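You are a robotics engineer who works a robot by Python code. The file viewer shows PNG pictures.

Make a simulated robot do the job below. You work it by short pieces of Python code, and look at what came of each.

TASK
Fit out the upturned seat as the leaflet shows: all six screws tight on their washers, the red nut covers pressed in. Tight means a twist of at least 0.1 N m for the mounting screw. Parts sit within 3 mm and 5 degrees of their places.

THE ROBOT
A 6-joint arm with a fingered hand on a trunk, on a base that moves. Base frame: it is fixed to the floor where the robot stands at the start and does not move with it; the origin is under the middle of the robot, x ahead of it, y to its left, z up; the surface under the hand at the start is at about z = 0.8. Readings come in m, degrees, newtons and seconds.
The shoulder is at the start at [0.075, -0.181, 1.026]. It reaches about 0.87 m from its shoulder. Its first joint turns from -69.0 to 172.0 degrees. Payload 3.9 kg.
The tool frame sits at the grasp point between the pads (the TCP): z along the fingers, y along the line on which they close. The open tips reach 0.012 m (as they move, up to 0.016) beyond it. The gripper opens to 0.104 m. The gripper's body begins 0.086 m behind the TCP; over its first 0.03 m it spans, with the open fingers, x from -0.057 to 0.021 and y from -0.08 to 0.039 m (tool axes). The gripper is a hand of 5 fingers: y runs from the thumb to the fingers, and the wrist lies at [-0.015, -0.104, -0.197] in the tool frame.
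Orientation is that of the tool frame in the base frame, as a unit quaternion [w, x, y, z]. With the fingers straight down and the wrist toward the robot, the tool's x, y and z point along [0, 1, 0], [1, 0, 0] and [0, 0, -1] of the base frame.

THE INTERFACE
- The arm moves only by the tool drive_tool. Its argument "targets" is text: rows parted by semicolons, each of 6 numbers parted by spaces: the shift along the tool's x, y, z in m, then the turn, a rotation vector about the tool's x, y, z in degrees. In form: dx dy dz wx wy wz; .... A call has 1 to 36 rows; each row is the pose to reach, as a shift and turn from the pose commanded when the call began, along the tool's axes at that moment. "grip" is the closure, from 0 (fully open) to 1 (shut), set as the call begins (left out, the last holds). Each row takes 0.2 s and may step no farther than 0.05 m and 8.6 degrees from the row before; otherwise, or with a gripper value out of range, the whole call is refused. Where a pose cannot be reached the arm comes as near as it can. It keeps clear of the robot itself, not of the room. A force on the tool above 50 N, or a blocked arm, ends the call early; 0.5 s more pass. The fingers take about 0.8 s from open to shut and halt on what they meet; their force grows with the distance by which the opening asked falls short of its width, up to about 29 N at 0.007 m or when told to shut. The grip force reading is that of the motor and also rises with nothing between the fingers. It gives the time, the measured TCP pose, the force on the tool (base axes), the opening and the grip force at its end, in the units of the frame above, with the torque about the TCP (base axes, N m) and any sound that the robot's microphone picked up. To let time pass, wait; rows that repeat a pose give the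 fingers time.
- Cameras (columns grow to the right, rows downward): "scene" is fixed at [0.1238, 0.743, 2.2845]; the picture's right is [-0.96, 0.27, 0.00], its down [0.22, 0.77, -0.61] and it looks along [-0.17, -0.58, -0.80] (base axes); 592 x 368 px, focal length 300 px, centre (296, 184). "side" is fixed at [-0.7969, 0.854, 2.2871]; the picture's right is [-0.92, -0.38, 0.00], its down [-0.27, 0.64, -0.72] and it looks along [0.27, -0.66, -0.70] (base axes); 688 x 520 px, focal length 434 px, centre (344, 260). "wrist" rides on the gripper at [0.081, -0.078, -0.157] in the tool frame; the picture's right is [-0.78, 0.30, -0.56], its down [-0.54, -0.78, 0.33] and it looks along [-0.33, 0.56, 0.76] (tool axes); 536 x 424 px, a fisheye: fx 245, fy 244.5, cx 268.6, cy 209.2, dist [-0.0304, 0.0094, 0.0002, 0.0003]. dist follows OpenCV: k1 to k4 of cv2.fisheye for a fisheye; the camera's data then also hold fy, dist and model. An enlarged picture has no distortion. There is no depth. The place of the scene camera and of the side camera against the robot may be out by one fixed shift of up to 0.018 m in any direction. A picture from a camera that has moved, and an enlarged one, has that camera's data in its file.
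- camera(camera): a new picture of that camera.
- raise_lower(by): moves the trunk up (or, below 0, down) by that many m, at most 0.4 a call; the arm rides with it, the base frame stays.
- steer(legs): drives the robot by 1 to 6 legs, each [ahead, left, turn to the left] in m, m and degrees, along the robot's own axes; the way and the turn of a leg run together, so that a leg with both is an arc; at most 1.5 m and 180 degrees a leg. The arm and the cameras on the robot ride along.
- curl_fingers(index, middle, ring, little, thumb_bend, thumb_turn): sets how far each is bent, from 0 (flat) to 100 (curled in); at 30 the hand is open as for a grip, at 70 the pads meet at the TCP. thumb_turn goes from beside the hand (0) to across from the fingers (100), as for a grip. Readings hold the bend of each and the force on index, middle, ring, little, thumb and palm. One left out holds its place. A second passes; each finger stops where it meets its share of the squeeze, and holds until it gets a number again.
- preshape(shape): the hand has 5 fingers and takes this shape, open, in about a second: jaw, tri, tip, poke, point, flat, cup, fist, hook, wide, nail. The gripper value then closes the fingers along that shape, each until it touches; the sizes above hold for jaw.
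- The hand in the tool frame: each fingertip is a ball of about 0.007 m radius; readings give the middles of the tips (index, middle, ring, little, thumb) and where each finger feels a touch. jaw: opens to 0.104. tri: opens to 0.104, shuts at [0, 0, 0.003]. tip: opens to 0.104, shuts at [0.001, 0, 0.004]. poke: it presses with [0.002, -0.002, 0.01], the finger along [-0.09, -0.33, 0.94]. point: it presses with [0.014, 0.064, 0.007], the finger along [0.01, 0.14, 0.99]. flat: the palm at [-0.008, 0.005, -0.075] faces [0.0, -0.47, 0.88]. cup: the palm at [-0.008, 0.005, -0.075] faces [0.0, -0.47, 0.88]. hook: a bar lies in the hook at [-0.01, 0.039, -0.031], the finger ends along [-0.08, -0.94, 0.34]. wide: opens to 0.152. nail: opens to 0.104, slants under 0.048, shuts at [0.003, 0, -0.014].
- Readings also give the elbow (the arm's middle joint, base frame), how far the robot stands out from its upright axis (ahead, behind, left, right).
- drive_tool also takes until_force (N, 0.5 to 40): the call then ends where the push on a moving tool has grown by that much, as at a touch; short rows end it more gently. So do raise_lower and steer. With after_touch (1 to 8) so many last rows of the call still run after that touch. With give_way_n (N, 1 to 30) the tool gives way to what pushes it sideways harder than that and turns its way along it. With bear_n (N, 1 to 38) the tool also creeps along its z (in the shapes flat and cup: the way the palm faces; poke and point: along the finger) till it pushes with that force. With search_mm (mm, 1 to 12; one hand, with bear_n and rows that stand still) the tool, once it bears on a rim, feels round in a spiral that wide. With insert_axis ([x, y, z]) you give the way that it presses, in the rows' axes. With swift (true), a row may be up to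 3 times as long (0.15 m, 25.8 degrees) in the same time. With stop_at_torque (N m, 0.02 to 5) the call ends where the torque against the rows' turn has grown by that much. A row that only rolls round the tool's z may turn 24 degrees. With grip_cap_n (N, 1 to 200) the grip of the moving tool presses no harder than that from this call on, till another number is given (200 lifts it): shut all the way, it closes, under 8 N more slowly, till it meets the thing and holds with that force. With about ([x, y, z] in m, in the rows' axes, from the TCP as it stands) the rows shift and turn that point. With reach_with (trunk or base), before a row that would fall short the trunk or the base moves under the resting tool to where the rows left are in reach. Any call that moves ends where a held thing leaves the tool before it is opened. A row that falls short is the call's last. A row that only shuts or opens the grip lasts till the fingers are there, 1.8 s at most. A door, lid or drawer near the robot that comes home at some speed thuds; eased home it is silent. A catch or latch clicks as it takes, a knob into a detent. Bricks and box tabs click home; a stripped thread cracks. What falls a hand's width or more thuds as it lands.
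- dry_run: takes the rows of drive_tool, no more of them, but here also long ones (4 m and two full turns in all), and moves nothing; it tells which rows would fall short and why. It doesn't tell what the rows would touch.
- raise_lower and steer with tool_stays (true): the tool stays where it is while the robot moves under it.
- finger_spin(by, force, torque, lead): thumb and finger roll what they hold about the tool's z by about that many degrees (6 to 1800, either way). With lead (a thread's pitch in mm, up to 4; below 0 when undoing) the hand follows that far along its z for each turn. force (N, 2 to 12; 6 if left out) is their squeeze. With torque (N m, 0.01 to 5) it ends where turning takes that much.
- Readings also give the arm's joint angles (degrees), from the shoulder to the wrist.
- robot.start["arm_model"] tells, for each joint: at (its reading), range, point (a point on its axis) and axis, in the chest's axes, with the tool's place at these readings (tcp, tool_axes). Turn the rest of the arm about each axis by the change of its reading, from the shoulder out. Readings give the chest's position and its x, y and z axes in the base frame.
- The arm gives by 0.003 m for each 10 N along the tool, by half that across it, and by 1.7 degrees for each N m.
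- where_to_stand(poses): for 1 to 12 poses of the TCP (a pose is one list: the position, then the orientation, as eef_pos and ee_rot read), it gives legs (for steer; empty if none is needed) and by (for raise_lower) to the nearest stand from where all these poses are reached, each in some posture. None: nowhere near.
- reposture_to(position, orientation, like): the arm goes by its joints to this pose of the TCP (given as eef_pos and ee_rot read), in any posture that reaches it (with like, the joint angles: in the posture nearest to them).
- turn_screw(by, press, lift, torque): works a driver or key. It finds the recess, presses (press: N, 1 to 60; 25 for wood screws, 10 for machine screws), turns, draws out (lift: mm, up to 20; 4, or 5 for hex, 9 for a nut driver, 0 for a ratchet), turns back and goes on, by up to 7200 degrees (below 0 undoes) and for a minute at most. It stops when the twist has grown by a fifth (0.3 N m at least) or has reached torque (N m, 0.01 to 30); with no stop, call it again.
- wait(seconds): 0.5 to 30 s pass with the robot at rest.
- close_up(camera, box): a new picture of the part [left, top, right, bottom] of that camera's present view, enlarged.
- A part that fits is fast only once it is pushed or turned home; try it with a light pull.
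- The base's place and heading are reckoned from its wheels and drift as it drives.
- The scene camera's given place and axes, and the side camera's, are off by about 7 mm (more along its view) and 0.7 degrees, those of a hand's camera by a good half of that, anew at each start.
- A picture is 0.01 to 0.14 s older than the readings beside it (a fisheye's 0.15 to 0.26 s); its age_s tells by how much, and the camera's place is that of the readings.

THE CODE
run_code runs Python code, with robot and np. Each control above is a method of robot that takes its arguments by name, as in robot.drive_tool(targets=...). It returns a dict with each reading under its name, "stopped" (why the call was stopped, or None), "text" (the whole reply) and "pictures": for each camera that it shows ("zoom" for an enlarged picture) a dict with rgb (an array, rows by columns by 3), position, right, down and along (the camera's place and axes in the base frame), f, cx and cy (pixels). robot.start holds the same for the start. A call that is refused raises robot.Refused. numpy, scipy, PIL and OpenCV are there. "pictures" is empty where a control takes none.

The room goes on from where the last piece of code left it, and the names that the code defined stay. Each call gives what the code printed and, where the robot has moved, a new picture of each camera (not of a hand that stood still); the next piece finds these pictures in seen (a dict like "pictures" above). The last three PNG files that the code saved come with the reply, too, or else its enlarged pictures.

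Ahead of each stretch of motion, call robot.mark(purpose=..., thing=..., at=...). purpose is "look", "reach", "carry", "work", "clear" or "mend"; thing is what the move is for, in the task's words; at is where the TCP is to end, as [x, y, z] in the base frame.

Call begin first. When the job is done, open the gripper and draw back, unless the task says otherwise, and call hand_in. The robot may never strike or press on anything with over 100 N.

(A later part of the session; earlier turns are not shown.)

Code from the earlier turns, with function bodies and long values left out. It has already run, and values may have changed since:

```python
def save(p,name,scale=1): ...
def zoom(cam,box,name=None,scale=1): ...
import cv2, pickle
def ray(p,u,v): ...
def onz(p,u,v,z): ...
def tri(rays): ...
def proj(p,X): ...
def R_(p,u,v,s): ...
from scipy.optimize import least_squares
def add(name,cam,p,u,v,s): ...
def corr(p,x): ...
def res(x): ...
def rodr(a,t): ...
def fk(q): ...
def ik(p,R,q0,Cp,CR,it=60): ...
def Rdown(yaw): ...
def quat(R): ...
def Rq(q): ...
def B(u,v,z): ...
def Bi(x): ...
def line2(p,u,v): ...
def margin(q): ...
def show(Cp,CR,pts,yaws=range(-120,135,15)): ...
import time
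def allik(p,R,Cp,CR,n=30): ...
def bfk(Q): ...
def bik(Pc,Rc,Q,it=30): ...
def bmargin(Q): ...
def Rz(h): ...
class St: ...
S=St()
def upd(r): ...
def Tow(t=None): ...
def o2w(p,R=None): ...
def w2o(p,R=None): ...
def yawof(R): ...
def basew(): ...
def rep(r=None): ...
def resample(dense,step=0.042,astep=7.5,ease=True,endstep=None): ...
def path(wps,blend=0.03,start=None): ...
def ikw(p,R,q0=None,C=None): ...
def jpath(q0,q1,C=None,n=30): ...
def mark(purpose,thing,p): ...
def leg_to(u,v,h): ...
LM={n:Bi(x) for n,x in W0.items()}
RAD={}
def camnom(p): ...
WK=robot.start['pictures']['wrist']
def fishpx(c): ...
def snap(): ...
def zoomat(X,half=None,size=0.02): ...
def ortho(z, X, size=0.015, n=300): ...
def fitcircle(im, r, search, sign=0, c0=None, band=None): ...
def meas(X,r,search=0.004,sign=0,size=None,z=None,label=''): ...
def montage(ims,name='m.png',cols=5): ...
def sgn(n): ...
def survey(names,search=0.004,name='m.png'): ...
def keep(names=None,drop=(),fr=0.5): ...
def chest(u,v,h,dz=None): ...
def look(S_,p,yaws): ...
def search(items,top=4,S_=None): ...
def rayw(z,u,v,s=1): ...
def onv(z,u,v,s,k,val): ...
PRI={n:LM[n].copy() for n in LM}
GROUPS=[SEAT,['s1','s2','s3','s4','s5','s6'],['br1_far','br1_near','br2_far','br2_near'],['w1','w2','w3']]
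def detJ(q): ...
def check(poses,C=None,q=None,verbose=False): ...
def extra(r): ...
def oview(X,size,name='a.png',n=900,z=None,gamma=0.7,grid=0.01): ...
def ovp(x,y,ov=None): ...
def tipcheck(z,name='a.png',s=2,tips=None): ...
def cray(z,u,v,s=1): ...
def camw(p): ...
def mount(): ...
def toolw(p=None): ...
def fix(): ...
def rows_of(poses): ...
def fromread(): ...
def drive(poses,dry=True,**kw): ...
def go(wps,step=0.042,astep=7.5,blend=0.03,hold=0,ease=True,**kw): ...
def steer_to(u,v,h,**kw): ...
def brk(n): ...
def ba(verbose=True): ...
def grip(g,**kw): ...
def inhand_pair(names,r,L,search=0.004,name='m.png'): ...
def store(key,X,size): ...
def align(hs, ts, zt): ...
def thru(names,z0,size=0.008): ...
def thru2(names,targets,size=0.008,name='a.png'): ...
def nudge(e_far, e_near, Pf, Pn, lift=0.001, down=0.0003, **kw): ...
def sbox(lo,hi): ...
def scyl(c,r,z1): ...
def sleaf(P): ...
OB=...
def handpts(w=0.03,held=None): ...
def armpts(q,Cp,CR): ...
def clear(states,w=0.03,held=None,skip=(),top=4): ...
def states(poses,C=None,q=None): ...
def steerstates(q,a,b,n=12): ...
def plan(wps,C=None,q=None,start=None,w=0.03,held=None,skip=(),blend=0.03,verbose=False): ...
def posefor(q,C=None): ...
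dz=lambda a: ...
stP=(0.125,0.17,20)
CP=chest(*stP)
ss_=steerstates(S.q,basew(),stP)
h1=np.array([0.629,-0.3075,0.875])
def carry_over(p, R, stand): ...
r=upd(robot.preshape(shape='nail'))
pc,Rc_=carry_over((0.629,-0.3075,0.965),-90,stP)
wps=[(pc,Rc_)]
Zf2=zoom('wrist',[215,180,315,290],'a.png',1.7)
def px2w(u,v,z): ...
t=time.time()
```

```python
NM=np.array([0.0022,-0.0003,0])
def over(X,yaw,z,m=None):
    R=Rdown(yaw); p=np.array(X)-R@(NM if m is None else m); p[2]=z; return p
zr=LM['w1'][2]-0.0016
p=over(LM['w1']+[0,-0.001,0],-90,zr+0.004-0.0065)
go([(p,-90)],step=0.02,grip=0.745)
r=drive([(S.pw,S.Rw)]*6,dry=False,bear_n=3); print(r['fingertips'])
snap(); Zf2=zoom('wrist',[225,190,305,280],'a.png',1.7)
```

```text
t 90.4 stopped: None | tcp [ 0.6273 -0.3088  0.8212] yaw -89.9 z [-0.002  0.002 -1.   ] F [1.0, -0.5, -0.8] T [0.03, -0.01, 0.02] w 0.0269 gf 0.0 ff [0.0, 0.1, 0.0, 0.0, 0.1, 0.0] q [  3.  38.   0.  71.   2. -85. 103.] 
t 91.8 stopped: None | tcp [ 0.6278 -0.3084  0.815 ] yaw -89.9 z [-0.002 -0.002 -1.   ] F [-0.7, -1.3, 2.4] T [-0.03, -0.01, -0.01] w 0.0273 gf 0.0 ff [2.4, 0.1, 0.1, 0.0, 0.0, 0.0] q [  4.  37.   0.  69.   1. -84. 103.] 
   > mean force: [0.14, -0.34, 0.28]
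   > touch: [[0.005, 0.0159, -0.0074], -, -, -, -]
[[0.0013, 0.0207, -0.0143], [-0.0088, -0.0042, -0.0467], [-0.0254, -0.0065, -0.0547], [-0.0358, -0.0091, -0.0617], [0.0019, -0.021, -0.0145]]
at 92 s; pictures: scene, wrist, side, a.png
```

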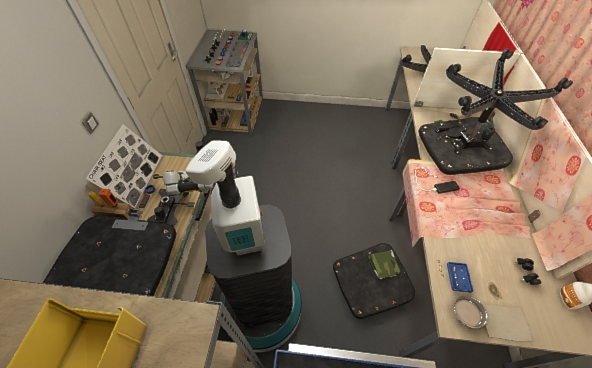

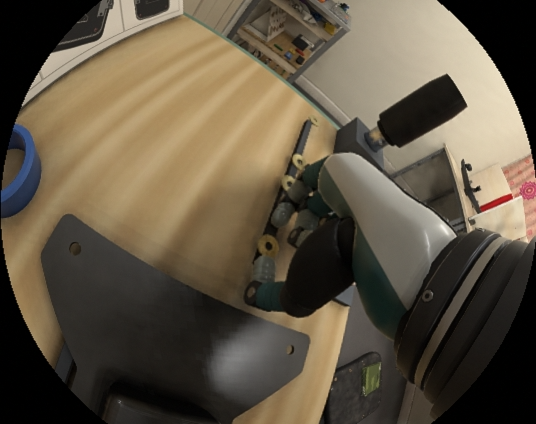

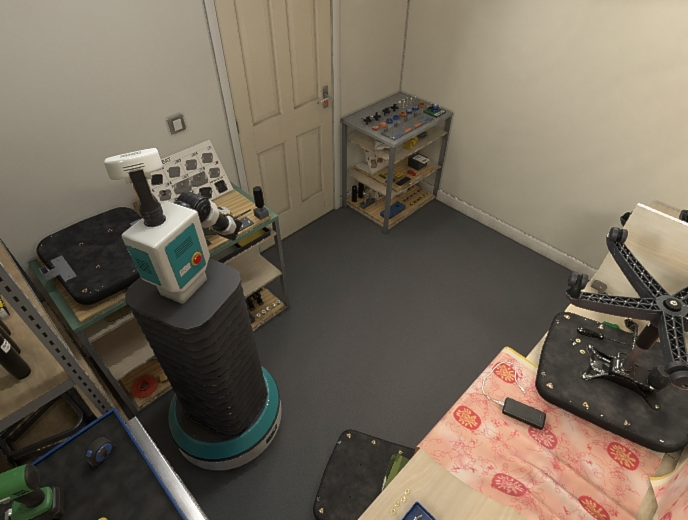

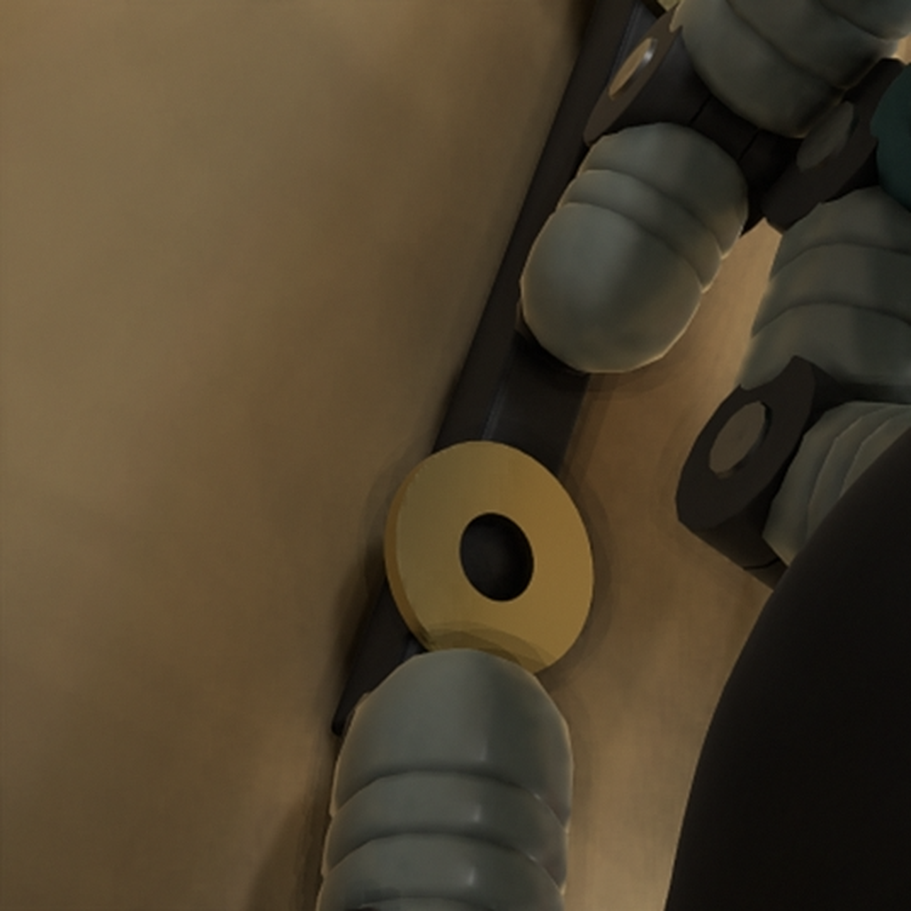

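```python
p0=S.pw.copy(); R0=S.Rw
drive([(p0+[0,0,0.003],R0)],dry=False)
drive([(p0+[0.0005,-0.0003,0.003],R0)]*2,dry=False,grip=0.79)
r=drive([(S.pw,S.Rw)]*5,dry=False,bear_n=3); print(r['fingertips'])
snap(); Zf2=zoom('wrist',[225,190,305,280],'a.png',1.7)
```

```text
t 92.3 stopped: None | tcp [ 0.6264 -0.3083  0.8168] yaw -89.9 z [-0.002  0.002 -1.   ] F [-0.3, 0.3, 0.3] T [-0.01, 0.01, 0.01] w 0.0267 gf 0.1 ff [0.2, 0.1, 0.0, 0.1, 0.0, 0.1] q [  4.  37.   0.  70.   1. -84. 103.] 
t 93.2 stopped: None | tcp [ 0.6283 -0.3076  0.817 ] yaw -89.9 z [-0.002 -0.    -1.   ] F [0.3, 0.2, 0.4] T [0.03, 0.0, -0.02] w 0.0221 gf 0.1 ff [0.0, 0.0, 0.0, 0.0, 0.0, 0.0] q [  4.  37.   0.  70.   1. -84. 103.] 
t 94.5 stopped: None | tcp [ 0.6285 -0.308   0.8149] yaw -89.9 z [-0.002 -0.002 -1.   ] F [0.2, -0.6, 3.8] T [-0.02, -0.03, 0.01] w 0.0222 gf 0.0 ff [2.8, 0.1, 0.0, 0.0, 1.1, 0.0] q [  4.  37.   0.  69.   1. -84. 103.] 
   > mean force: [0.21, -0.17, 1.66]
   > touch: [[0.0028, 0.0154, -0.0071], -, -, -, [0.001, -0.0172, -0.0069]]
[[0.0034, 0.0176, -0.0139], [-0.0088, -0.0042, -0.0467], [-0.0254, -0.0065, -0.0547], [-0.0373, -0.0075, -0.0621], [0.0028, -0.0194, -0.0152]]
at 95 s; pictures: scene, wrist, side, a.png
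```

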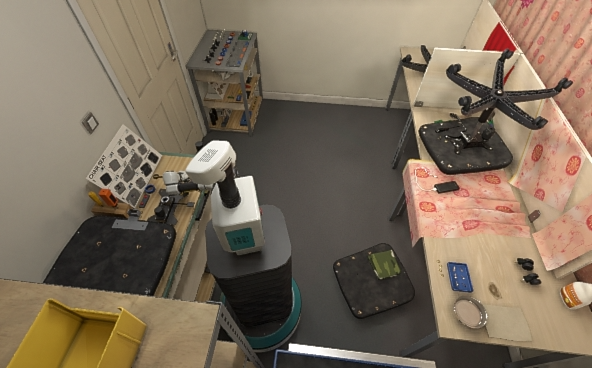

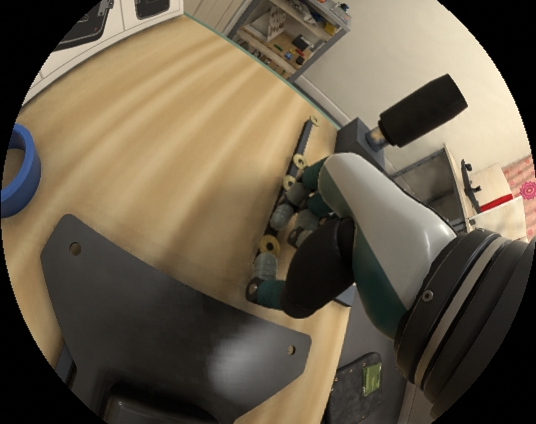

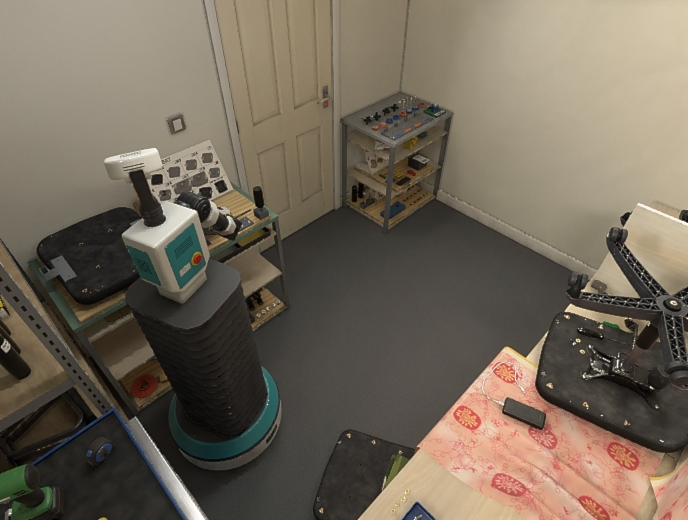

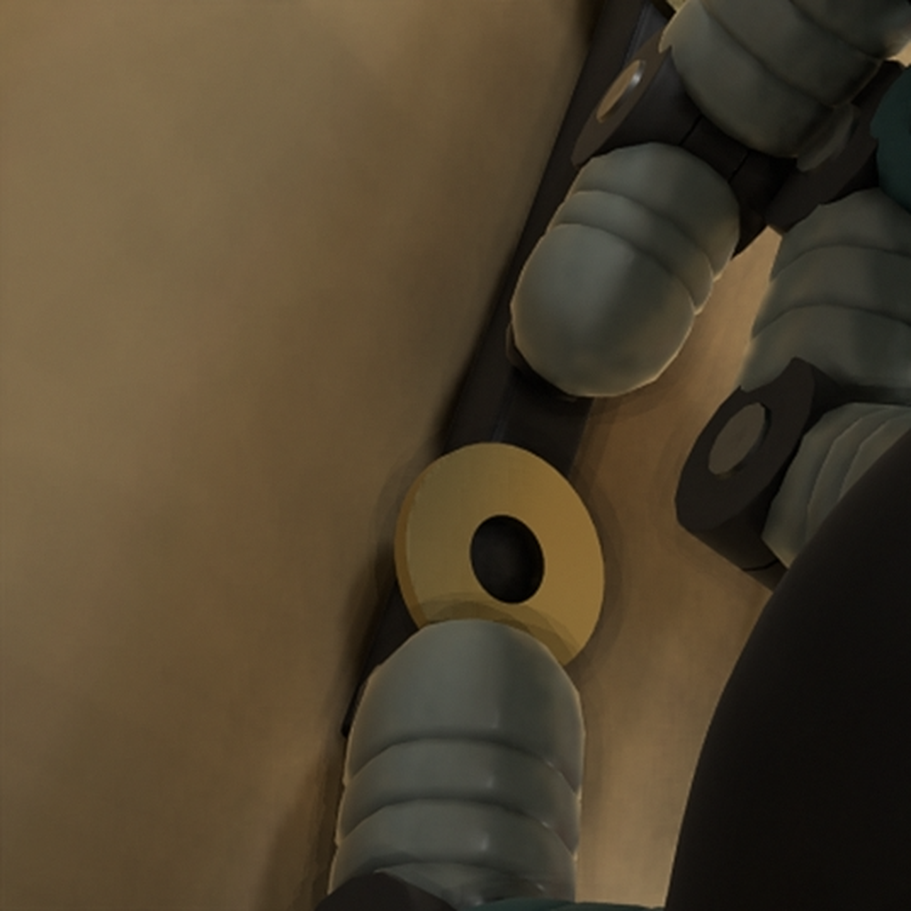

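```python
r=drive([(S.pw,S.Rw)],dry=False,grip=1.0,grip_cap_n=5,bear_n=3); print(r['fingertips'])
mark('carry','first washer to the right bracket',(0.852,0.043,0.893))
p0=S.pw.copy(); R0=S.Rw
r=drive([(p0+[0,0,z],R0) for z in(0.004,0.012,0.02,0.028,0.028,0.028)],dry=False); print(r['fingertips'])
snap(); Zf2=zoom('wrist',[225,190,305,280],'a.png',1.7)
```

```text
t 95.3 stopped: None | tcp [ 0.6282 -0.311   0.8167] yaw -90.0 z [-0.002 -0.002 -1.   ] F [-0.6, -2.1, 4.0] T [-0.03, -0.01, -0.01] w 0.0138 gf 4.7 ff [4.7, 0.1, 0.1, 0.0, 1.1, 0.0] q [  4.  37.   0.  69.   1. -84. 103.] 
   > touch: [[0.0032, 0.0138, -0.007], -, -, -, [0.0022, -0.0089, -0.0082]]
[[0.0029, 0.0142, -0.013], [-0.0088, -0.0042, -0.0467], [-0.0254, -0.0065, -0.0547], [-0.0373, -0.0075, -0.0621], [0.0016, -0.0142, -0.0145]]
t 96.6 stopped: None | tcp [ 0.63   -0.3079  0.8433] yaw -89.9 z [-0.     0.002 -1.   ] F [0.5, 0.1, 0.4] T [-0.02, -0.03, 0.02] w 0.0127 gf 3.1 ff [2.8, 0.0, 0.0, 0.1, 2.8, 0.0] q [  2.  40.   0.  75.   4. -88. 103.] 
   > mean force: [-0.01, -0.1, 0.03]
   > touch: [[0.0012, 0.0081, -0.0078], -, -, -, [0.0031, -0.0095, -0.0085]]
[[0.0029, 0.0132, -0.013], [-0.0091, -0.0042, -0.0541], [-0.0253, -0.0064, -0.0607], [-0.036, -0.0072, -0.0665], [0.0032, -0.0154, -0.0153]]
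at 97 s; pictures: scene, wrist, side, a.png
```

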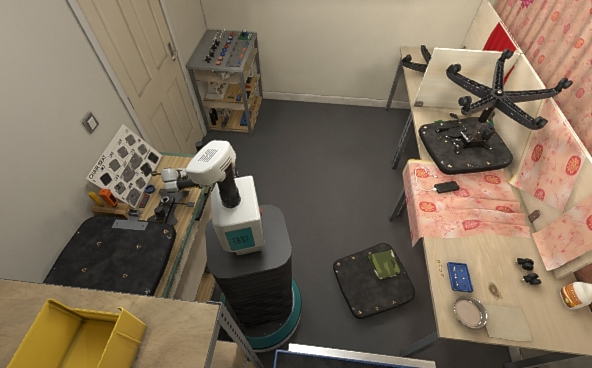

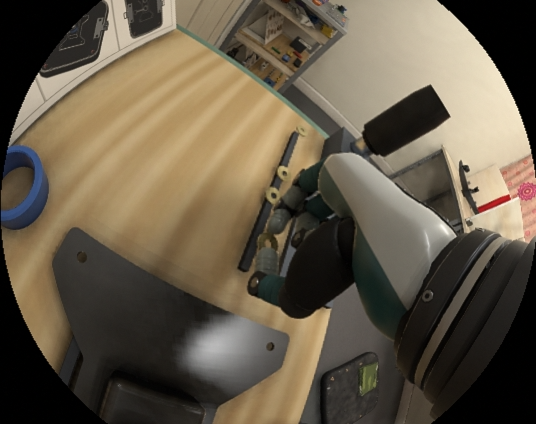

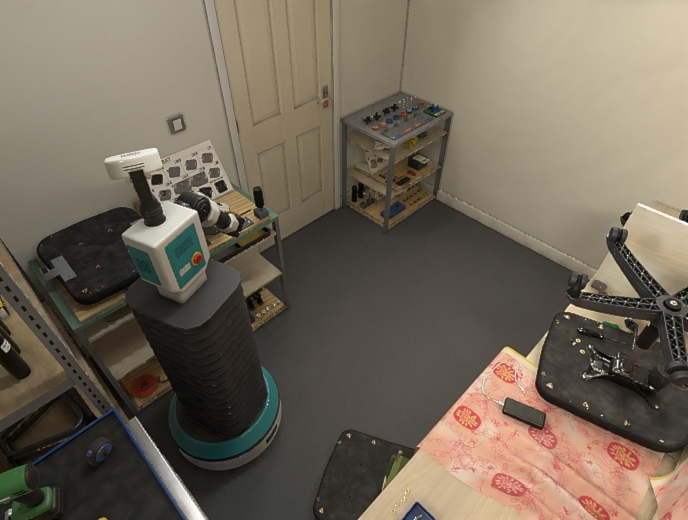

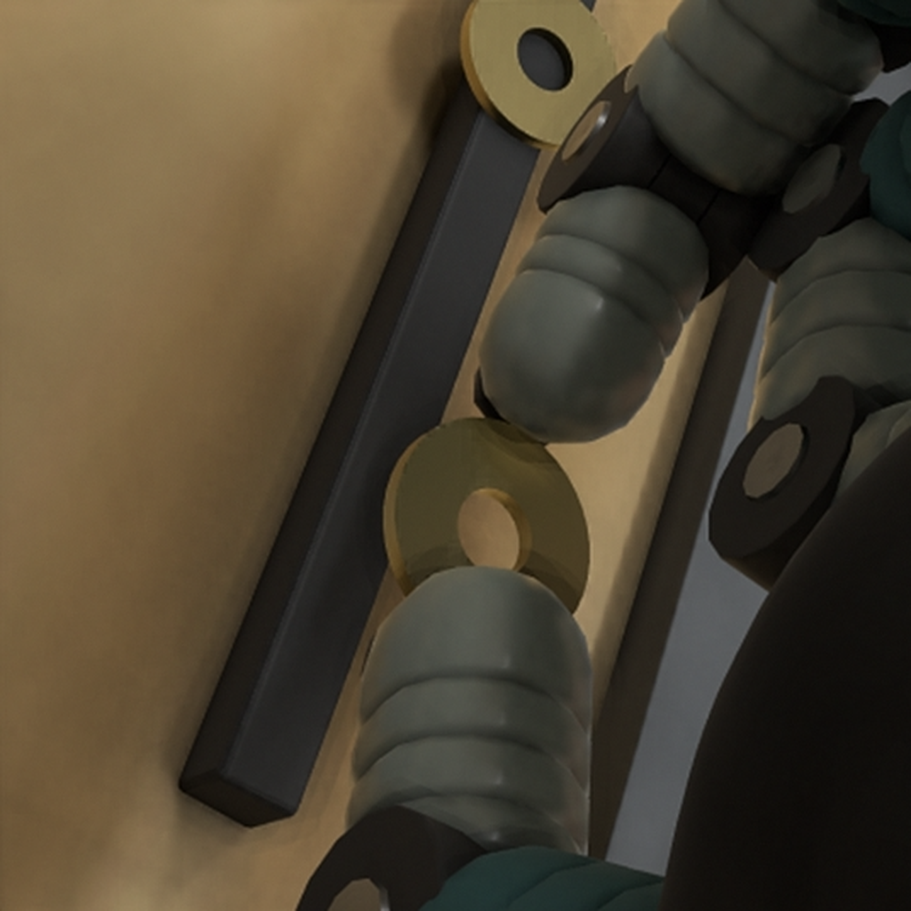

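```python
HM=np.zeros((424,536),'uint8'); cv2.fillPoly(HM,[np.array([(262,205),(290,162),(335,148),(375,160),(470,225),(536,225),(536,424),(420,424),(392,345),(350,290),(305,322),(245,310),(238,280),(255,250),(280,235)])],1)
def hidden(X):
    o,Rc=camw(S.pic); u,v=fishpx(Rc.T@(np.array(X)-o))[0]
    return not(8<u<528 and 8<v<416) or np.hypot(u-268,v-209)>262 or HM[int(v),int(u)]>0
def lookat(names,search=0.005,name='m.png',fr=0.6,rt=0.00025,drop=(),dosnap=True):
    if dosnap: snap()
    o=survey([n for n in names if n in RAD and not hidden(LM[n])],search,name)
    good=[n for n,m in o.items() if m['fr']>=fr and abs(m['r']-RAD[n])<max(rt,0.05*RAD[n]) and n not in drop]
    print('used',good,'| cmd',S.pw)
    if good: keep(good); ba(False)
    fix()
def washer_in_hand(z0=-0.0090,name='w.png'):
    X=S.pw+S.Rw@np.array([0.0025,-0.0005,z0]); z=zoomat(X,size=0.016)
    a=meas(X,0.009,0.004,0,z=z,label='out'); b=meas(a['Y'],0.0032,0.0008,0,size=0.011,z=z,label='in'); montage([a['im'],b['im']],name)
    f=lambda m:S.Rw.T@(m['Y']-S.pw); print('washer out',f(a),'r %.2f f %.2f'%(a['r']*1e3,a['fr']),'in',f(b),'r %.2f f %.2f'%(b['r']*1e3,b['fr'])); return f(a),f(b)
RAD.pop('w1')
LM['hRf']=LM['BR_far']+[-0.0009,0.00145,0.005]; LM['hRn']=LM['BR_near']+[-0.0009,-0.0007,0.005]
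for n in('hRf','hRn'): PRI[n]=LM[n].copy(); RAD[n]=0.0038
for n in('BR_far','BR_near','BL_far','BL_near'): RAD.pop(n)
def handpts(w=0.03,held=None):
    nl=S.r['shape']=='nail'; zt=-0.014 if nl else 0.004
    H_=[((x,s*(w+0.007),zt),0.007) for x,s in((0.003 if nl else 0.008,1),(0.003 if nl else -0.01,1),(0,-1))]+[((0.005,w+0.024,-0.035),0.012),((-0.012,0.022,-0.04),0.012),((0,-w-0.024,-0.035),0.013),((-0.038,0.015,-0.06),0.024),((0.0,0.03,-0.07),0.022),((0,-0.04,-0.07),0.025),((-0.017,-0.01,-0.10),0.05),((-0.015,-0.06,-0.15),0.045),((-0.015,-0.104,-0.197),0.045),((0.078,-0.085,-0.165),0.03)]
    return H_+(held or [])
hov=over(LM['hRn'],30,0.899-0.007+0.04)
wps=[((0.635,-0.29,0.95),-80),((0.70,-0.02,0.965),15),(hov,30)]; print(plan(wps,w=0.009,blend=0.05))
go(wps,blend=0.05,hold=2)
lookat(['hRf','hRn','CR','MR_near','MR_far','ML_near','ML_far','w5','w6'],drop=('w5','w6')); wa,wb=washer_in_hand()
```

```text
n 19 margin 19 err 0.0000 elbow_z 1.04 maxdq 9 det -27..-13 q [ 14.  20.   0. 100.  26. -77.  -6.]
    tubeR 0.044(hand6@18), seat 0.045(tip@18), knob 0.050(tip@16), table 0.055(tip@0)
t 100.9 stopped: None | tcp [0.7101 0.0437 0.9307] yaw 30.2 z [-0.003  0.005 -1.   ] F [0.6, 0.2, 0.5] T [-0.01, 0.01, -0.02] w 0.0124 gf 2.5 ff [3.6, 0.0, 0.0, 0.0, 3.5, 0.0] q [ 14.  20.   0. 101.  26. -77.  -6.] 
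   > mean force: [-0.05, 0.1, -0.13]
   > touch: [[0.0024, 0.0085, -0.0075], -, -, -, [0.0023, -0.0101, -0.0069]]
hRn d mm [1.12 1.9 ] r 3.85 f 0.89 | CR d mm [1.21 1.51] r 3.72 f 0.76 | MR_near d mm [1.11 2.23] r 3.59 f 0.97 | MR_far d mm [1.81 3.05] r 3.61 f 0.99 | ML_near d mm [1.09 3.71] r 3.59 f 0.97 | ML_far d mm [2.09 4.18] r 3.59 f 0.90 | 
used ['hRn', 'CR', 'MR_near', 'MR_far', 'ML_near', 'ML_far'] | cmd [0.7112 0.0402 0.932 ]
dc [0.04 6.66 0.9  5.32 5.25 0.16] sd [0.55 0.57 1.39 2.08 1.7  2.49] rms mm 0.09 tips [1.2 0.2 1.3] T [-0.9 -0.6 -0.  -0.   0.   4.6]
 view 47 dv [-0.43 -0.35 -0.27 -3.41 -0.52 -2.2 ] rms 0.02 6
tool [0.7098 0.0427 0.9303] yaw 30.26 z [-0.0033  0.0049 -1.    ] vs reading mm [ 0.2 -0.5 -0.4]
washer out [ 0.0026 -0.0026 -0.009 ] r 9.55 f 0.40 in [ 0.0031 -0.0027 -0.009 ] r 3.26 f 0.50
at 101 s; pictures: scene, wrist, side, m.png, w.png
```

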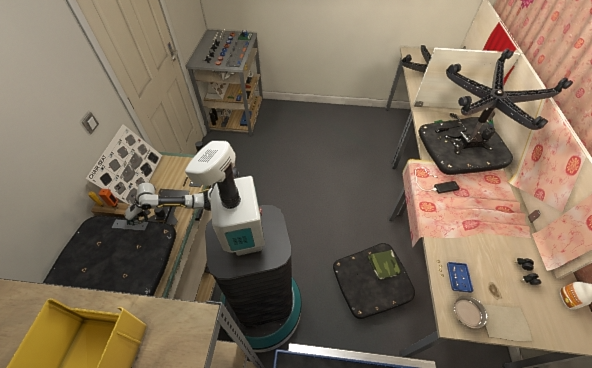

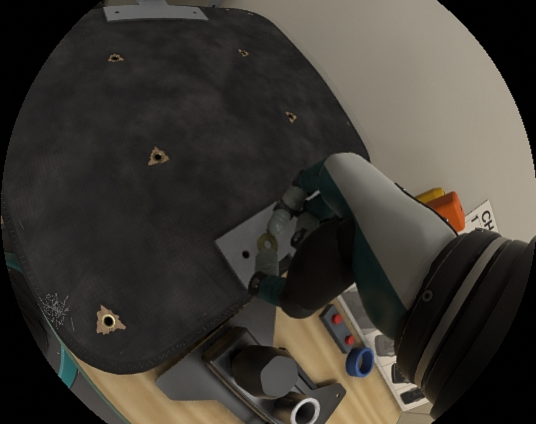

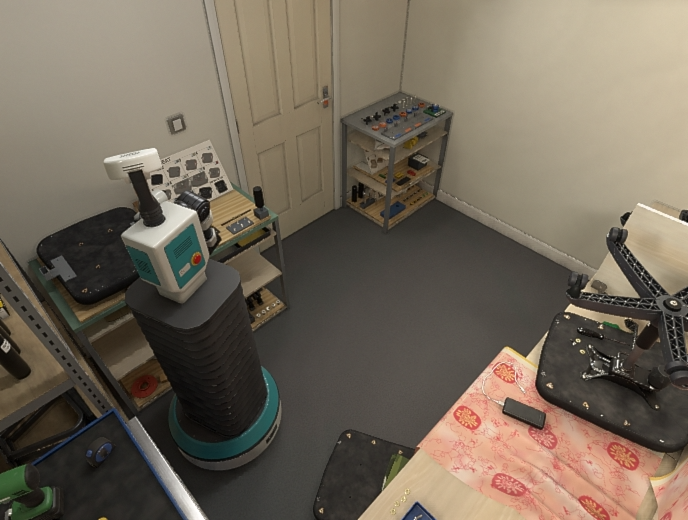

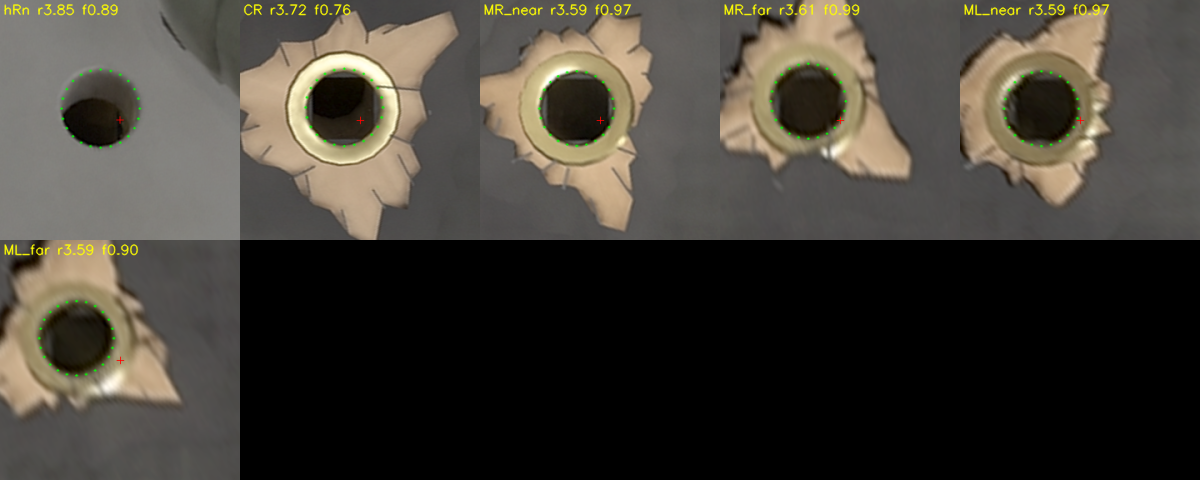

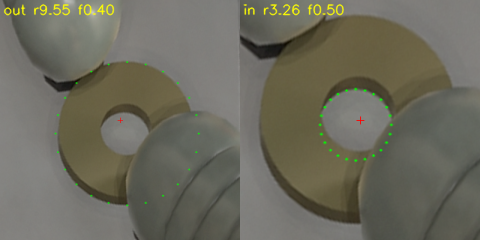

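```python
def wfit(X,search=0.003,z=None,label='w',size=0.014):
    # X: guess of the washer's top centre (its z is taken as known)
    z=z or zoomat(X,size=0.016); n=350; k=2*size/n; im=ortho(z,X,size,n); o,Rc=camw(z)
    f=cv2.GaussianBlur(im.astype('f4'),(0,0),1.3); gx_=cv2.Sobel(f,cv2.CV_32F,1,0)/8; gy_=cv2.Sobel(f,cv2.CV_32F,0,1)/8
    pv=(o-X)[:2]/(o[2]-X[2])*0.0016; par=np.array([-pv[1],-pv[0]])/k      # bottom face seen shifted by par (px)
    th=np.linspace(0,2*np.pi,72,endpoint=False); N=np.c_[np.cos(th),np.sin(th)]; side=(N@par>0)[:,None]
    E=np.r_[N*0.009/k+side*par,(N*0.0032/k+(~side)*par)[::2]]; NN=np.r_[N,N[::2]]
    def rad(P): return np.linalg.norm(cv2.remap(gx_,P[...,0].astype('f4'),P[...,1].astype('f4'),1)*NN[None,:,0,None]+cv2.remap(gy_,P[...,0].astype('f4'),P[...,1].astype('f4'),1)*NN[None,:,1,None],axis=2)
    g=np.arange(-search/k,search/k+.1,1.25); C=np.array(np.meshgrid(g,g)).reshape(2,-1).T+(n-1)/2
    c=C[np.sqrt(rad(C[:,None]+E[None])).mean(1).argmax()]; ds=np.arange(-4,4.01,0.25); sc=1.0
    for it in range(2):
        G=rad(c+E[None]*sc+ds[:,None,None]*NN[None]); kk=G.argmax(0); ok_=(kk>0)&(kk<len(ds)-1)&(G.max(0)>0.4*np.median(G.max(0))); d=ds[kk]
        s=least_squares(lambda x:np.r_[(NN@x[:2]+(E*NN).sum(1)*x[2]-d)[ok_],x[2]*100],np.zeros(3),loss='cauchy',f_scale=0.7); c=c+s.x[:2]; sc+=s.x[2]
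    fr=(np.abs(s.fun[:-1])<1.2).sum()/len(E); Y=np.array([X[0]-(c[1]-(n-1)/2)*k,X[1]-(c[0]-(n-1)/2)*k,X[2]])
    v=np.clip(255*(im/255.)**0.6,0,255).astype('uint8').copy()
    for e in (c+E*sc)[::2]: cv2.circle(v,(int(e[0]*16),int(e[1]*16)),14,(0,255,0),-1,cv2.LINE_AA,4)
    cv2.drawMarker(v,(n//2,n//2),(255,0,0),cv2.MARKER_CROSS,10); cv2.putText(v,'%s s%.3f f%.2f'%(label,sc,fr),(3,14),0,0.5,(255,255,0),1,cv2.LINE_AA)
    d=Rc.T@(Y-o); return dict(Y=Y,im=v,sc=sc,fr=fr,r=0.009*sc,d=d/np.linalg.norm(d),dist=np.linalg.norm(d),view=z['view'])
def washer_in_hand(z0=-0.0087):
    m=wfit(S.pw+S.Rw@np.array([0.0025,-0.001,z0])); h=S.Rw.T@(m['Y']-S.pw); print('washer in hand',h,'scale %.3f f %.2f'%(m['sc'],m['fr'])); montage([m['im']],'w.png'); return h
h=washer_in_hand(); print(LM['hRn'],LM['BR_near'])
```

```text
washer in hand [ 0.0023 -0.0017 -0.0087] scale 0.994 f 0.51
[0.7101 0.0421 0.8983] [0.7108 0.043  0.8942]
at 101 s; pictures: w.png
```

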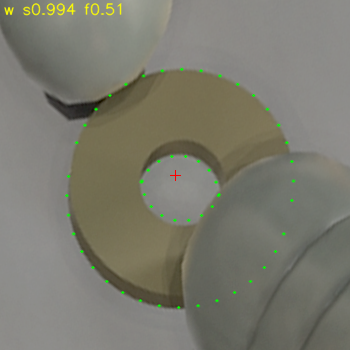

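```python
def tgt(X,h,yaw,z): return over(X,yaw,z,np.r_[h[:2],0])
p=tgt(LM['hRn'],h,30,0.899-0.0072+0.001)
go([(p,30)],step=0.02,hold=2)
lookat(['CR','MR_near','MR_far','ML_near','ML_far']); h=washer_in_hand(); Wc=S.pw+S.Rw@h; print('err mm',(Wc-LM['hRn'])*1000)
```

```text
t 102.2 stopped: None | tcp [0.7115 0.0389 0.8925] yaw 30.3 z [ 0.004 -0.001 -1.   ] F [0.0, -0.5, 0.4] T [0.08, -0.02, -0.01] w 0.0124 gf 3.3 ff [3.7, 0.0, 0.1, 0.1, 3.6, 0.1] q [ 13.  18.   0.  96.  24. -71.  -9.] 
   > mean force: [0.14, 0.09, 0.19]
   > touch: [[0.0015, 0.0084, -0.0078], -, -, -, [0.0018, -0.0097, -0.0076]]
CR d mm [-0.88 -1.27] r 3.69 f 0.75 | MR_near d mm [-1.18 -1.48] r 3.58 f 0.99 | MR_far d mm [-2.13 -1.53] r 3.58 f 0.88 | ML_near d mm [-1.31 -2.24] r 3.47 f 0.64 | ML_far d mm [-2.65 -2.5 ] r 3.57 f 0.83 | 
used ['CR', 'MR_near', 'MR_far', 'ML_near', 'ML_far'] | cmd [0.7127 0.041  0.8928]
dc [0.03 6.68 1.09 5.45 5.28 0.21] sd [0.54 0.56 1.34 2.04 1.65 2.44] rms mm 0.09 tips [1.2 0.2 1.3] T [-0.7 -0.1 -0.  -0.  -0.   4.3]
 view 48 dv [ 0.41  0.63  0.18  1.34 -0.94 -0.15] rms 0.01 5
tool [0.713  0.0398 0.8929] yaw 30.18 z [ 0.0052  0.001  -1.    ] vs reading mm [1.3 0.6 0.4]
washer in hand [ 0.0023 -0.0017 -0.0087] scale 0.997 f 0.46
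err mm [ 0.2597 -1.0783  3.3462]
at 102 s; pictures: scene, wrist, side, m.png, w.png
```

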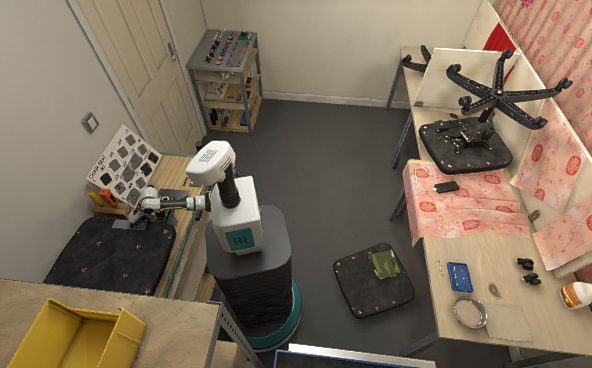

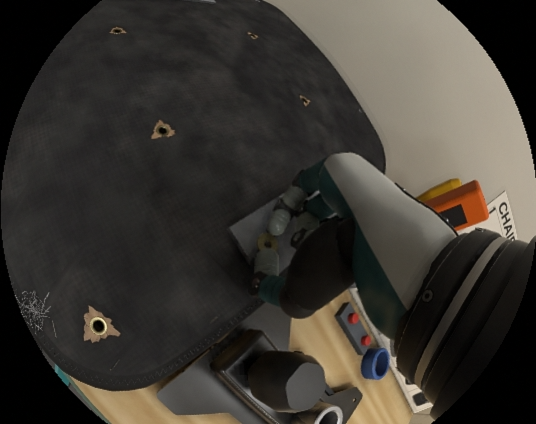

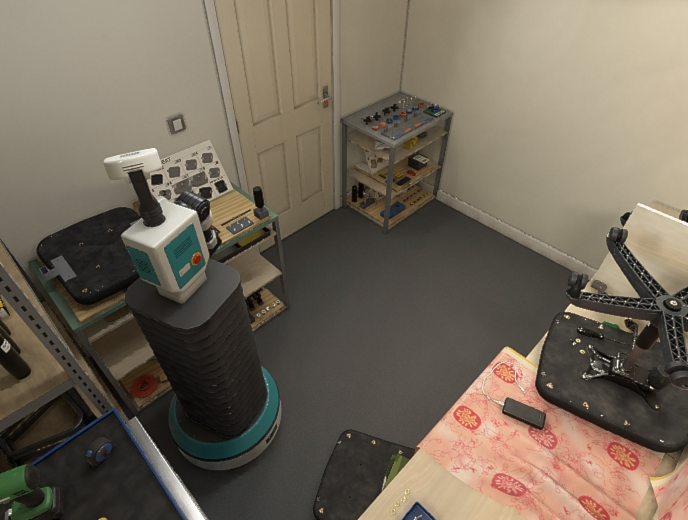

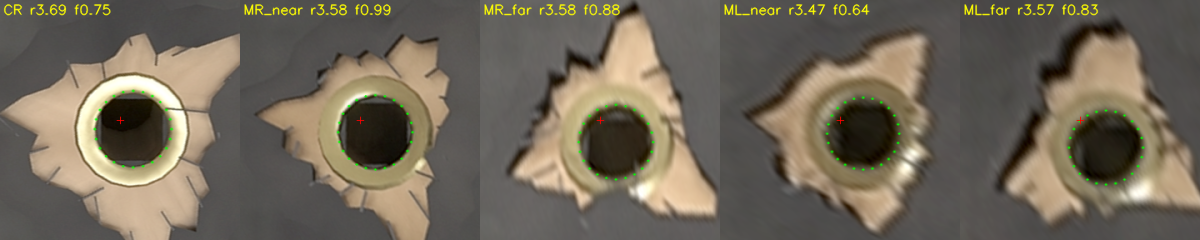

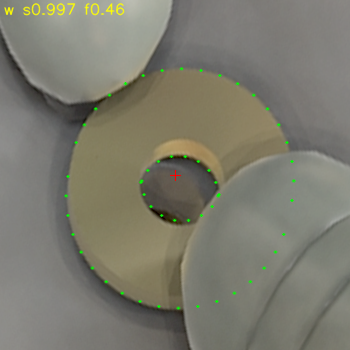

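```python
e=Wc-LM['hRn']; p=S.pw-np.r_[e[:2],0]; R0=S.Rw
drive([(p,R0),(p-[0,0,0.001],R0)]+[(p-[0,0,0.0017],R0)]*3)
lookat(['CR','MR_near','MR_far','ML_near','ML_far']); h=washer_in_hand(); Wc=S.pw+S.Rw@h; print('err mm',(Wc-LM['hRn'])*1000)
```

```text
t 103.3 stopped: None | tcp [0.7129 0.0421 0.8915] yaw 30.2 z [ 0.004 -0.001 -1.   ] F [0.0, 0.1, 0.7] T [0.01, 0.01, -0.02] w 0.0125 gf 2.2 ff [4.1, 0.0, 0.0, 0.0, 4.1, 0.0] q [ 13.  18.   0.  95.  24. -71.  -9.] 
   > mean force: [-0.82, -0.07, 1.1]
   > touch: [[0.0017, 0.008, -0.0066], -, -, -, [0.0025, -0.0097, -0.0077]]
CR d mm [ 0.41 -0.69] r 3.70 f 0.81 | MR_near d mm [ 0.34 -0.97] r 3.58 f 1.00 | MR_far d mm [-0.36 -1.22] r 3.58 f 0.90 | ML_near d mm [ 0.52 -1.16] r 3.48 f 0.71 | ML_far d mm [-0.32 -1.76] r 3.54 f 0.83 | 
used ['CR', 'MR_near', 'MR_far', 'ML_near', 'ML_far'] | cmd [0.7128 0.0409 0.8912]
dc [-0.01  6.67  1.12  5.43  5.41  0.29] sd [0.53 0.55 1.32 2.   1.61 2.41] rms mm 0.09 tips [1.2 0.2 1.3] T [-0.8 -0.2 -0.  -0.  -0.   4.6]
 view 49 dv [-0.37  0.51  0.15  0.06 -0.89  0.67] rms 0.02 5
tool [0.7132 0.041  0.8914] yaw 30.17 z [ 0.0063  0.0001 -1.    ] vs reading mm [ 0.4 -1.2 -0.1]
washer in hand [ 0.0024 -0.0017 -0.0087] scale 1.004 f 0.36
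err mm [0.3781 0.261  1.8613]
at 103 s; pictures: scene, wrist, side, m.png, w.png
```

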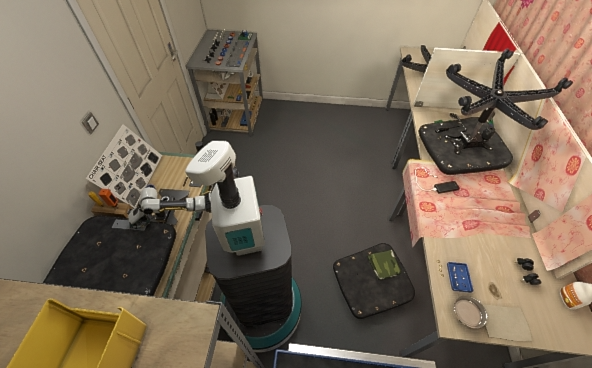

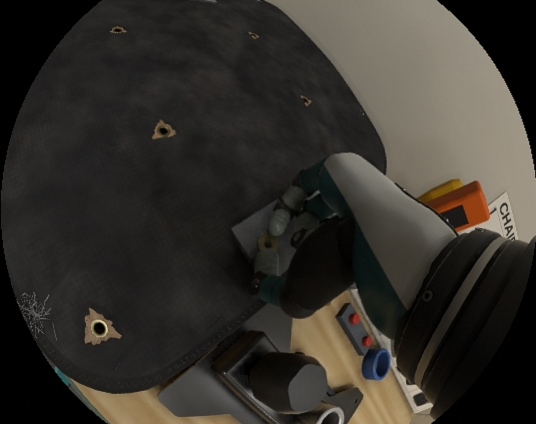

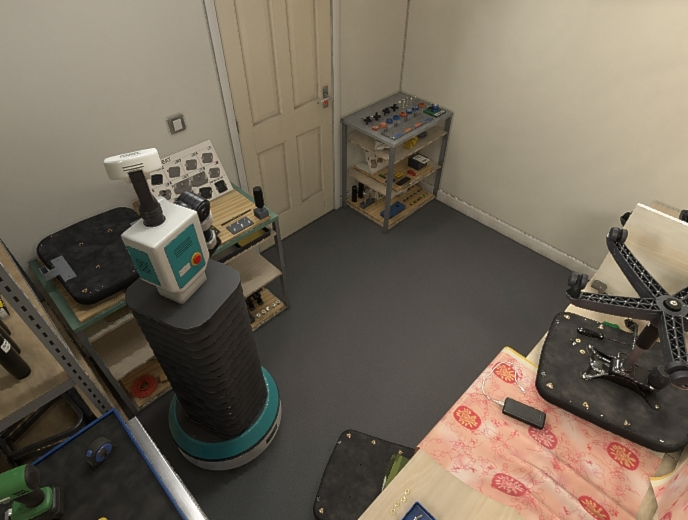

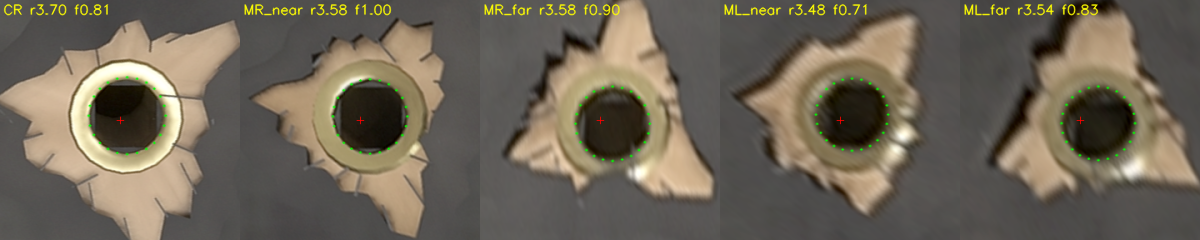

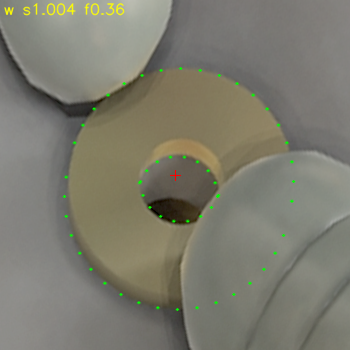

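```python
mark('clear','first washer',S.pw+[0,0,0.03])
drive([(S.pw,S.Rw)],dry=False,grip=0.79)
p0=S.pw.copy(); R0=S.Rw
drive([(p0+[0,0,z],R0) for z in(0.003,0.010,0.018,0.018,0.018)],dry=False)
lookat(['CR','MR_near','MR_far','ML_near','ML_far'])
m=wfit(LM['hRn']+[0,0,0.0016]); print((m['Y']-LM['hRn'])*1000,m['sc'],m['fr']); montage([m['im']],'w.png')
```

```text
t 104.3 stopped: None | tcp [0.7128 0.0423 0.8912] yaw 30.2 z [ 0.006 -0.002 -1.   ] F [-0.3, -0.2, 1.4] T [-0.04, 0.01, -0.01] w 0.022 gf 0.2 ff [0.8, 0.1, 0.1, 0.0, 0.6, 0.1] q [ 13.  18.   0.  95.  24. -71.  -9.] 
   > mean force: [0.11, 0.06, 1.04]
   > touch: [[0.0071, 0.013, -0.0069], -, -, -, [0.003, -0.0201, -0.007]]
t 105.6 stopped: None | tcp [0.7121 0.0424 0.9099] yaw 30.3 z [ 0.004  0.001 -1.   ] F [0.3, 0.2, -0.7] T [-0.03, -0.02, 0.01] w 0.0222 gf 0.1 ff [0.1, 0.0, 0.1, 0.1, 0.1, 0.0] q [ 13.  19.   0.  98.  24. -74.  -8.] 
   > mean force: [-0.3, 0.06, -0.24]
CR d mm [ 1.25 -0.15] r 3.73 f 0.81 | MR_near d mm [1.85 0.62] r 3.62 f 1.00 | MR_far d mm [2.98 0.85] r 3.61 f 0.90 | ML_near d mm [1.74 1.88] r 3.51 f 0.64 | ML_far d mm [2.96 1.83] r 3.58 f 0.82 | 
used ['CR', 'MR_near', 'MR_far', 'ML_near', 'ML_far'] | cmd [0.7132 0.041  0.9094]
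dc [-0.04  6.63  1.01  5.31  5.54  0.39] sd [0.53 0.54 1.31 1.98 1.58 2.4 ] rms mm 0.09 tips [1.2 0.2 1.3] T [-1.1 -0.  -0.  -0.  -0.   4.4]
 view 50 dv [-1.17  0.16 -0.95 -0.78 -0.57 -1.  ] rms 0.02 5
tool [0.713  0.0411 0.9076] yaw 30.17 z [ 0.0055  0.0001 -1.    ] vs reading mm [ 1.1 -1.2 -2.3]
[0.4413 0.3175 1.6   ] 0.9994972081857499 0.42592592592592593
at 106 s; pictures: scene, wrist, side, m.png, w.png
```

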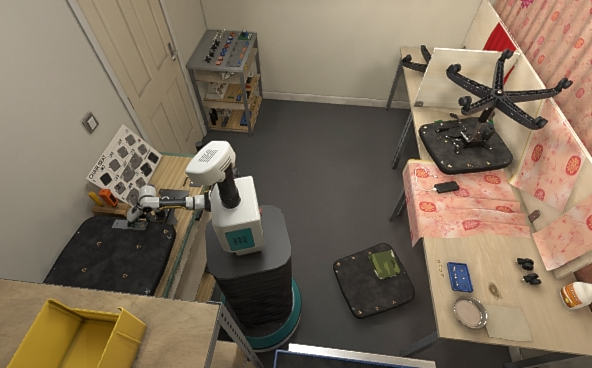

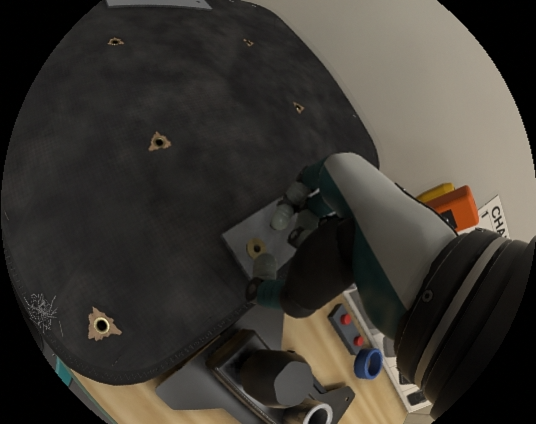

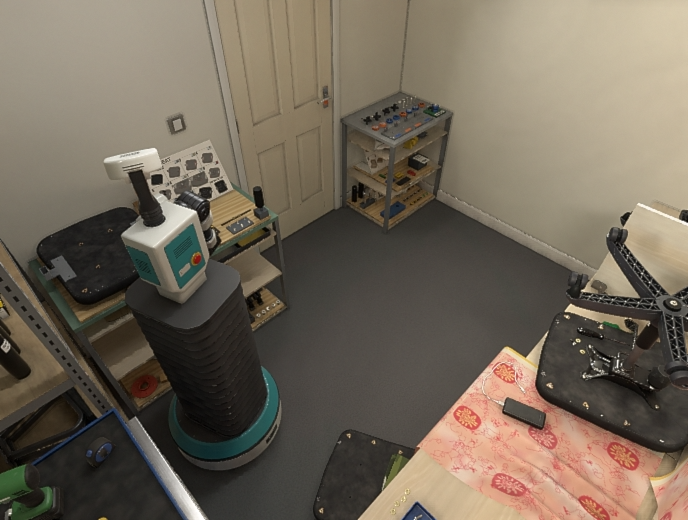

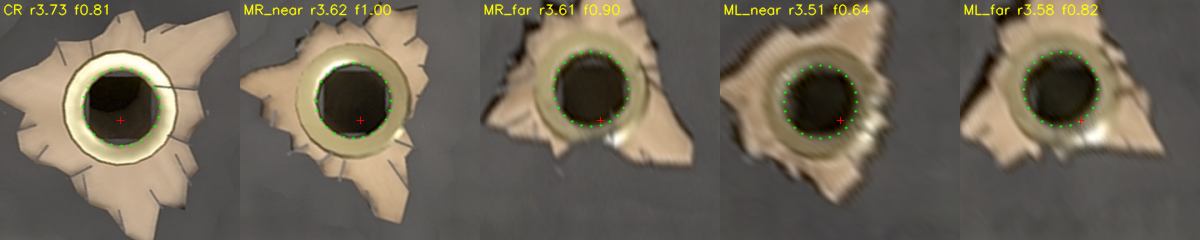

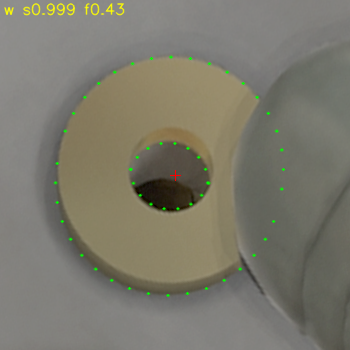

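```python
LM['wRn']=m['Y'].copy(); RAD.pop('hRn')
pp=np.array([0.853,0.0445+0.025+0.005+0.004,0.8882])
mark('mend','first armrest bracket',pp)
wps=[(S.pw+[0.02,0.01,0.012],28),(pp+[0,0.002,0.022],8),(pp,6)]; print(plan(wps,w=0.001,blend=0.015))
go(wps,blend=0.015,step=0.035,hold=2,grip=1.0); print(S.r['fingertips'])
lookat(['CR','MR_near','MR_far','ML_near','ML_far','hLf','hLn'],drop=('hLf','hLn'))
oview((0.845,0.065,0.8985),0.04,'a.png',800)
```

```text
n 6 margin 31 err 0.0001 elbow_z 1.04 maxdq 14 det -35..-25 q [ 43.   8.   0.  46.  -0. -53.  10.]
    seat 0.001(tip@5), tubeR 0.031(hand6@0), driver 0.054(hand9@5), knob 0.061(hand5@0)
t 107.9 stopped: None | tcp [0.8533 0.0802 0.889 ] yaw 5.7 z [-0.001 -0.002 -1.   ] F [-0.5, 0.1, 0.0] T [-0.01, -0.02, 0.01] w 0.0003 gf 4.6 ff [0.1, 0.0, 0.0, 0.0, 0.1, 0.0] q [ 42.   7.   0.  48.  -1. -54.  11.] 
   > mean force: [-0.04, -0.05, -0.37]
[[0.0042, 0.0033, -0.0135], [-0.0083, -0.0035, -0.055], [-0.0254, -0.0074, -0.0622], [-0.0365, -0.0074, -0.0682], [0.0027, -0.008, -0.0152]]
MR_far d mm [0.   0.16] r 3.61 f 1.00 | ML_far d mm [0.15 0.74] r 3.57 f 0.89 | 
used ['MR_far', 'ML_far'] | cmd [0.853  0.0785 0.8882]
dc [-0.05  6.63  1.01  5.36  5.56  0.27] sd [0.53 0.54 1.31 1.95 1.57 2.34] rms mm 0.09 tips [1.2 0.2 1.3] T [-1.1 -0.1 -0.  -0.   0.   4.4]
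 view 51 dv [ 0.29  0.01 -0.37 -0.82  0.04  0.09] rms 0.00 2
tool [0.8539 0.0792 0.8879] yaw 5.73 z [-0.0018 -0.0013 -1.    ] vs reading mm [ 0.6 -0.9 -1. ]
at 108 s; pictures: scene, wrist, side, m.png, a.png
```

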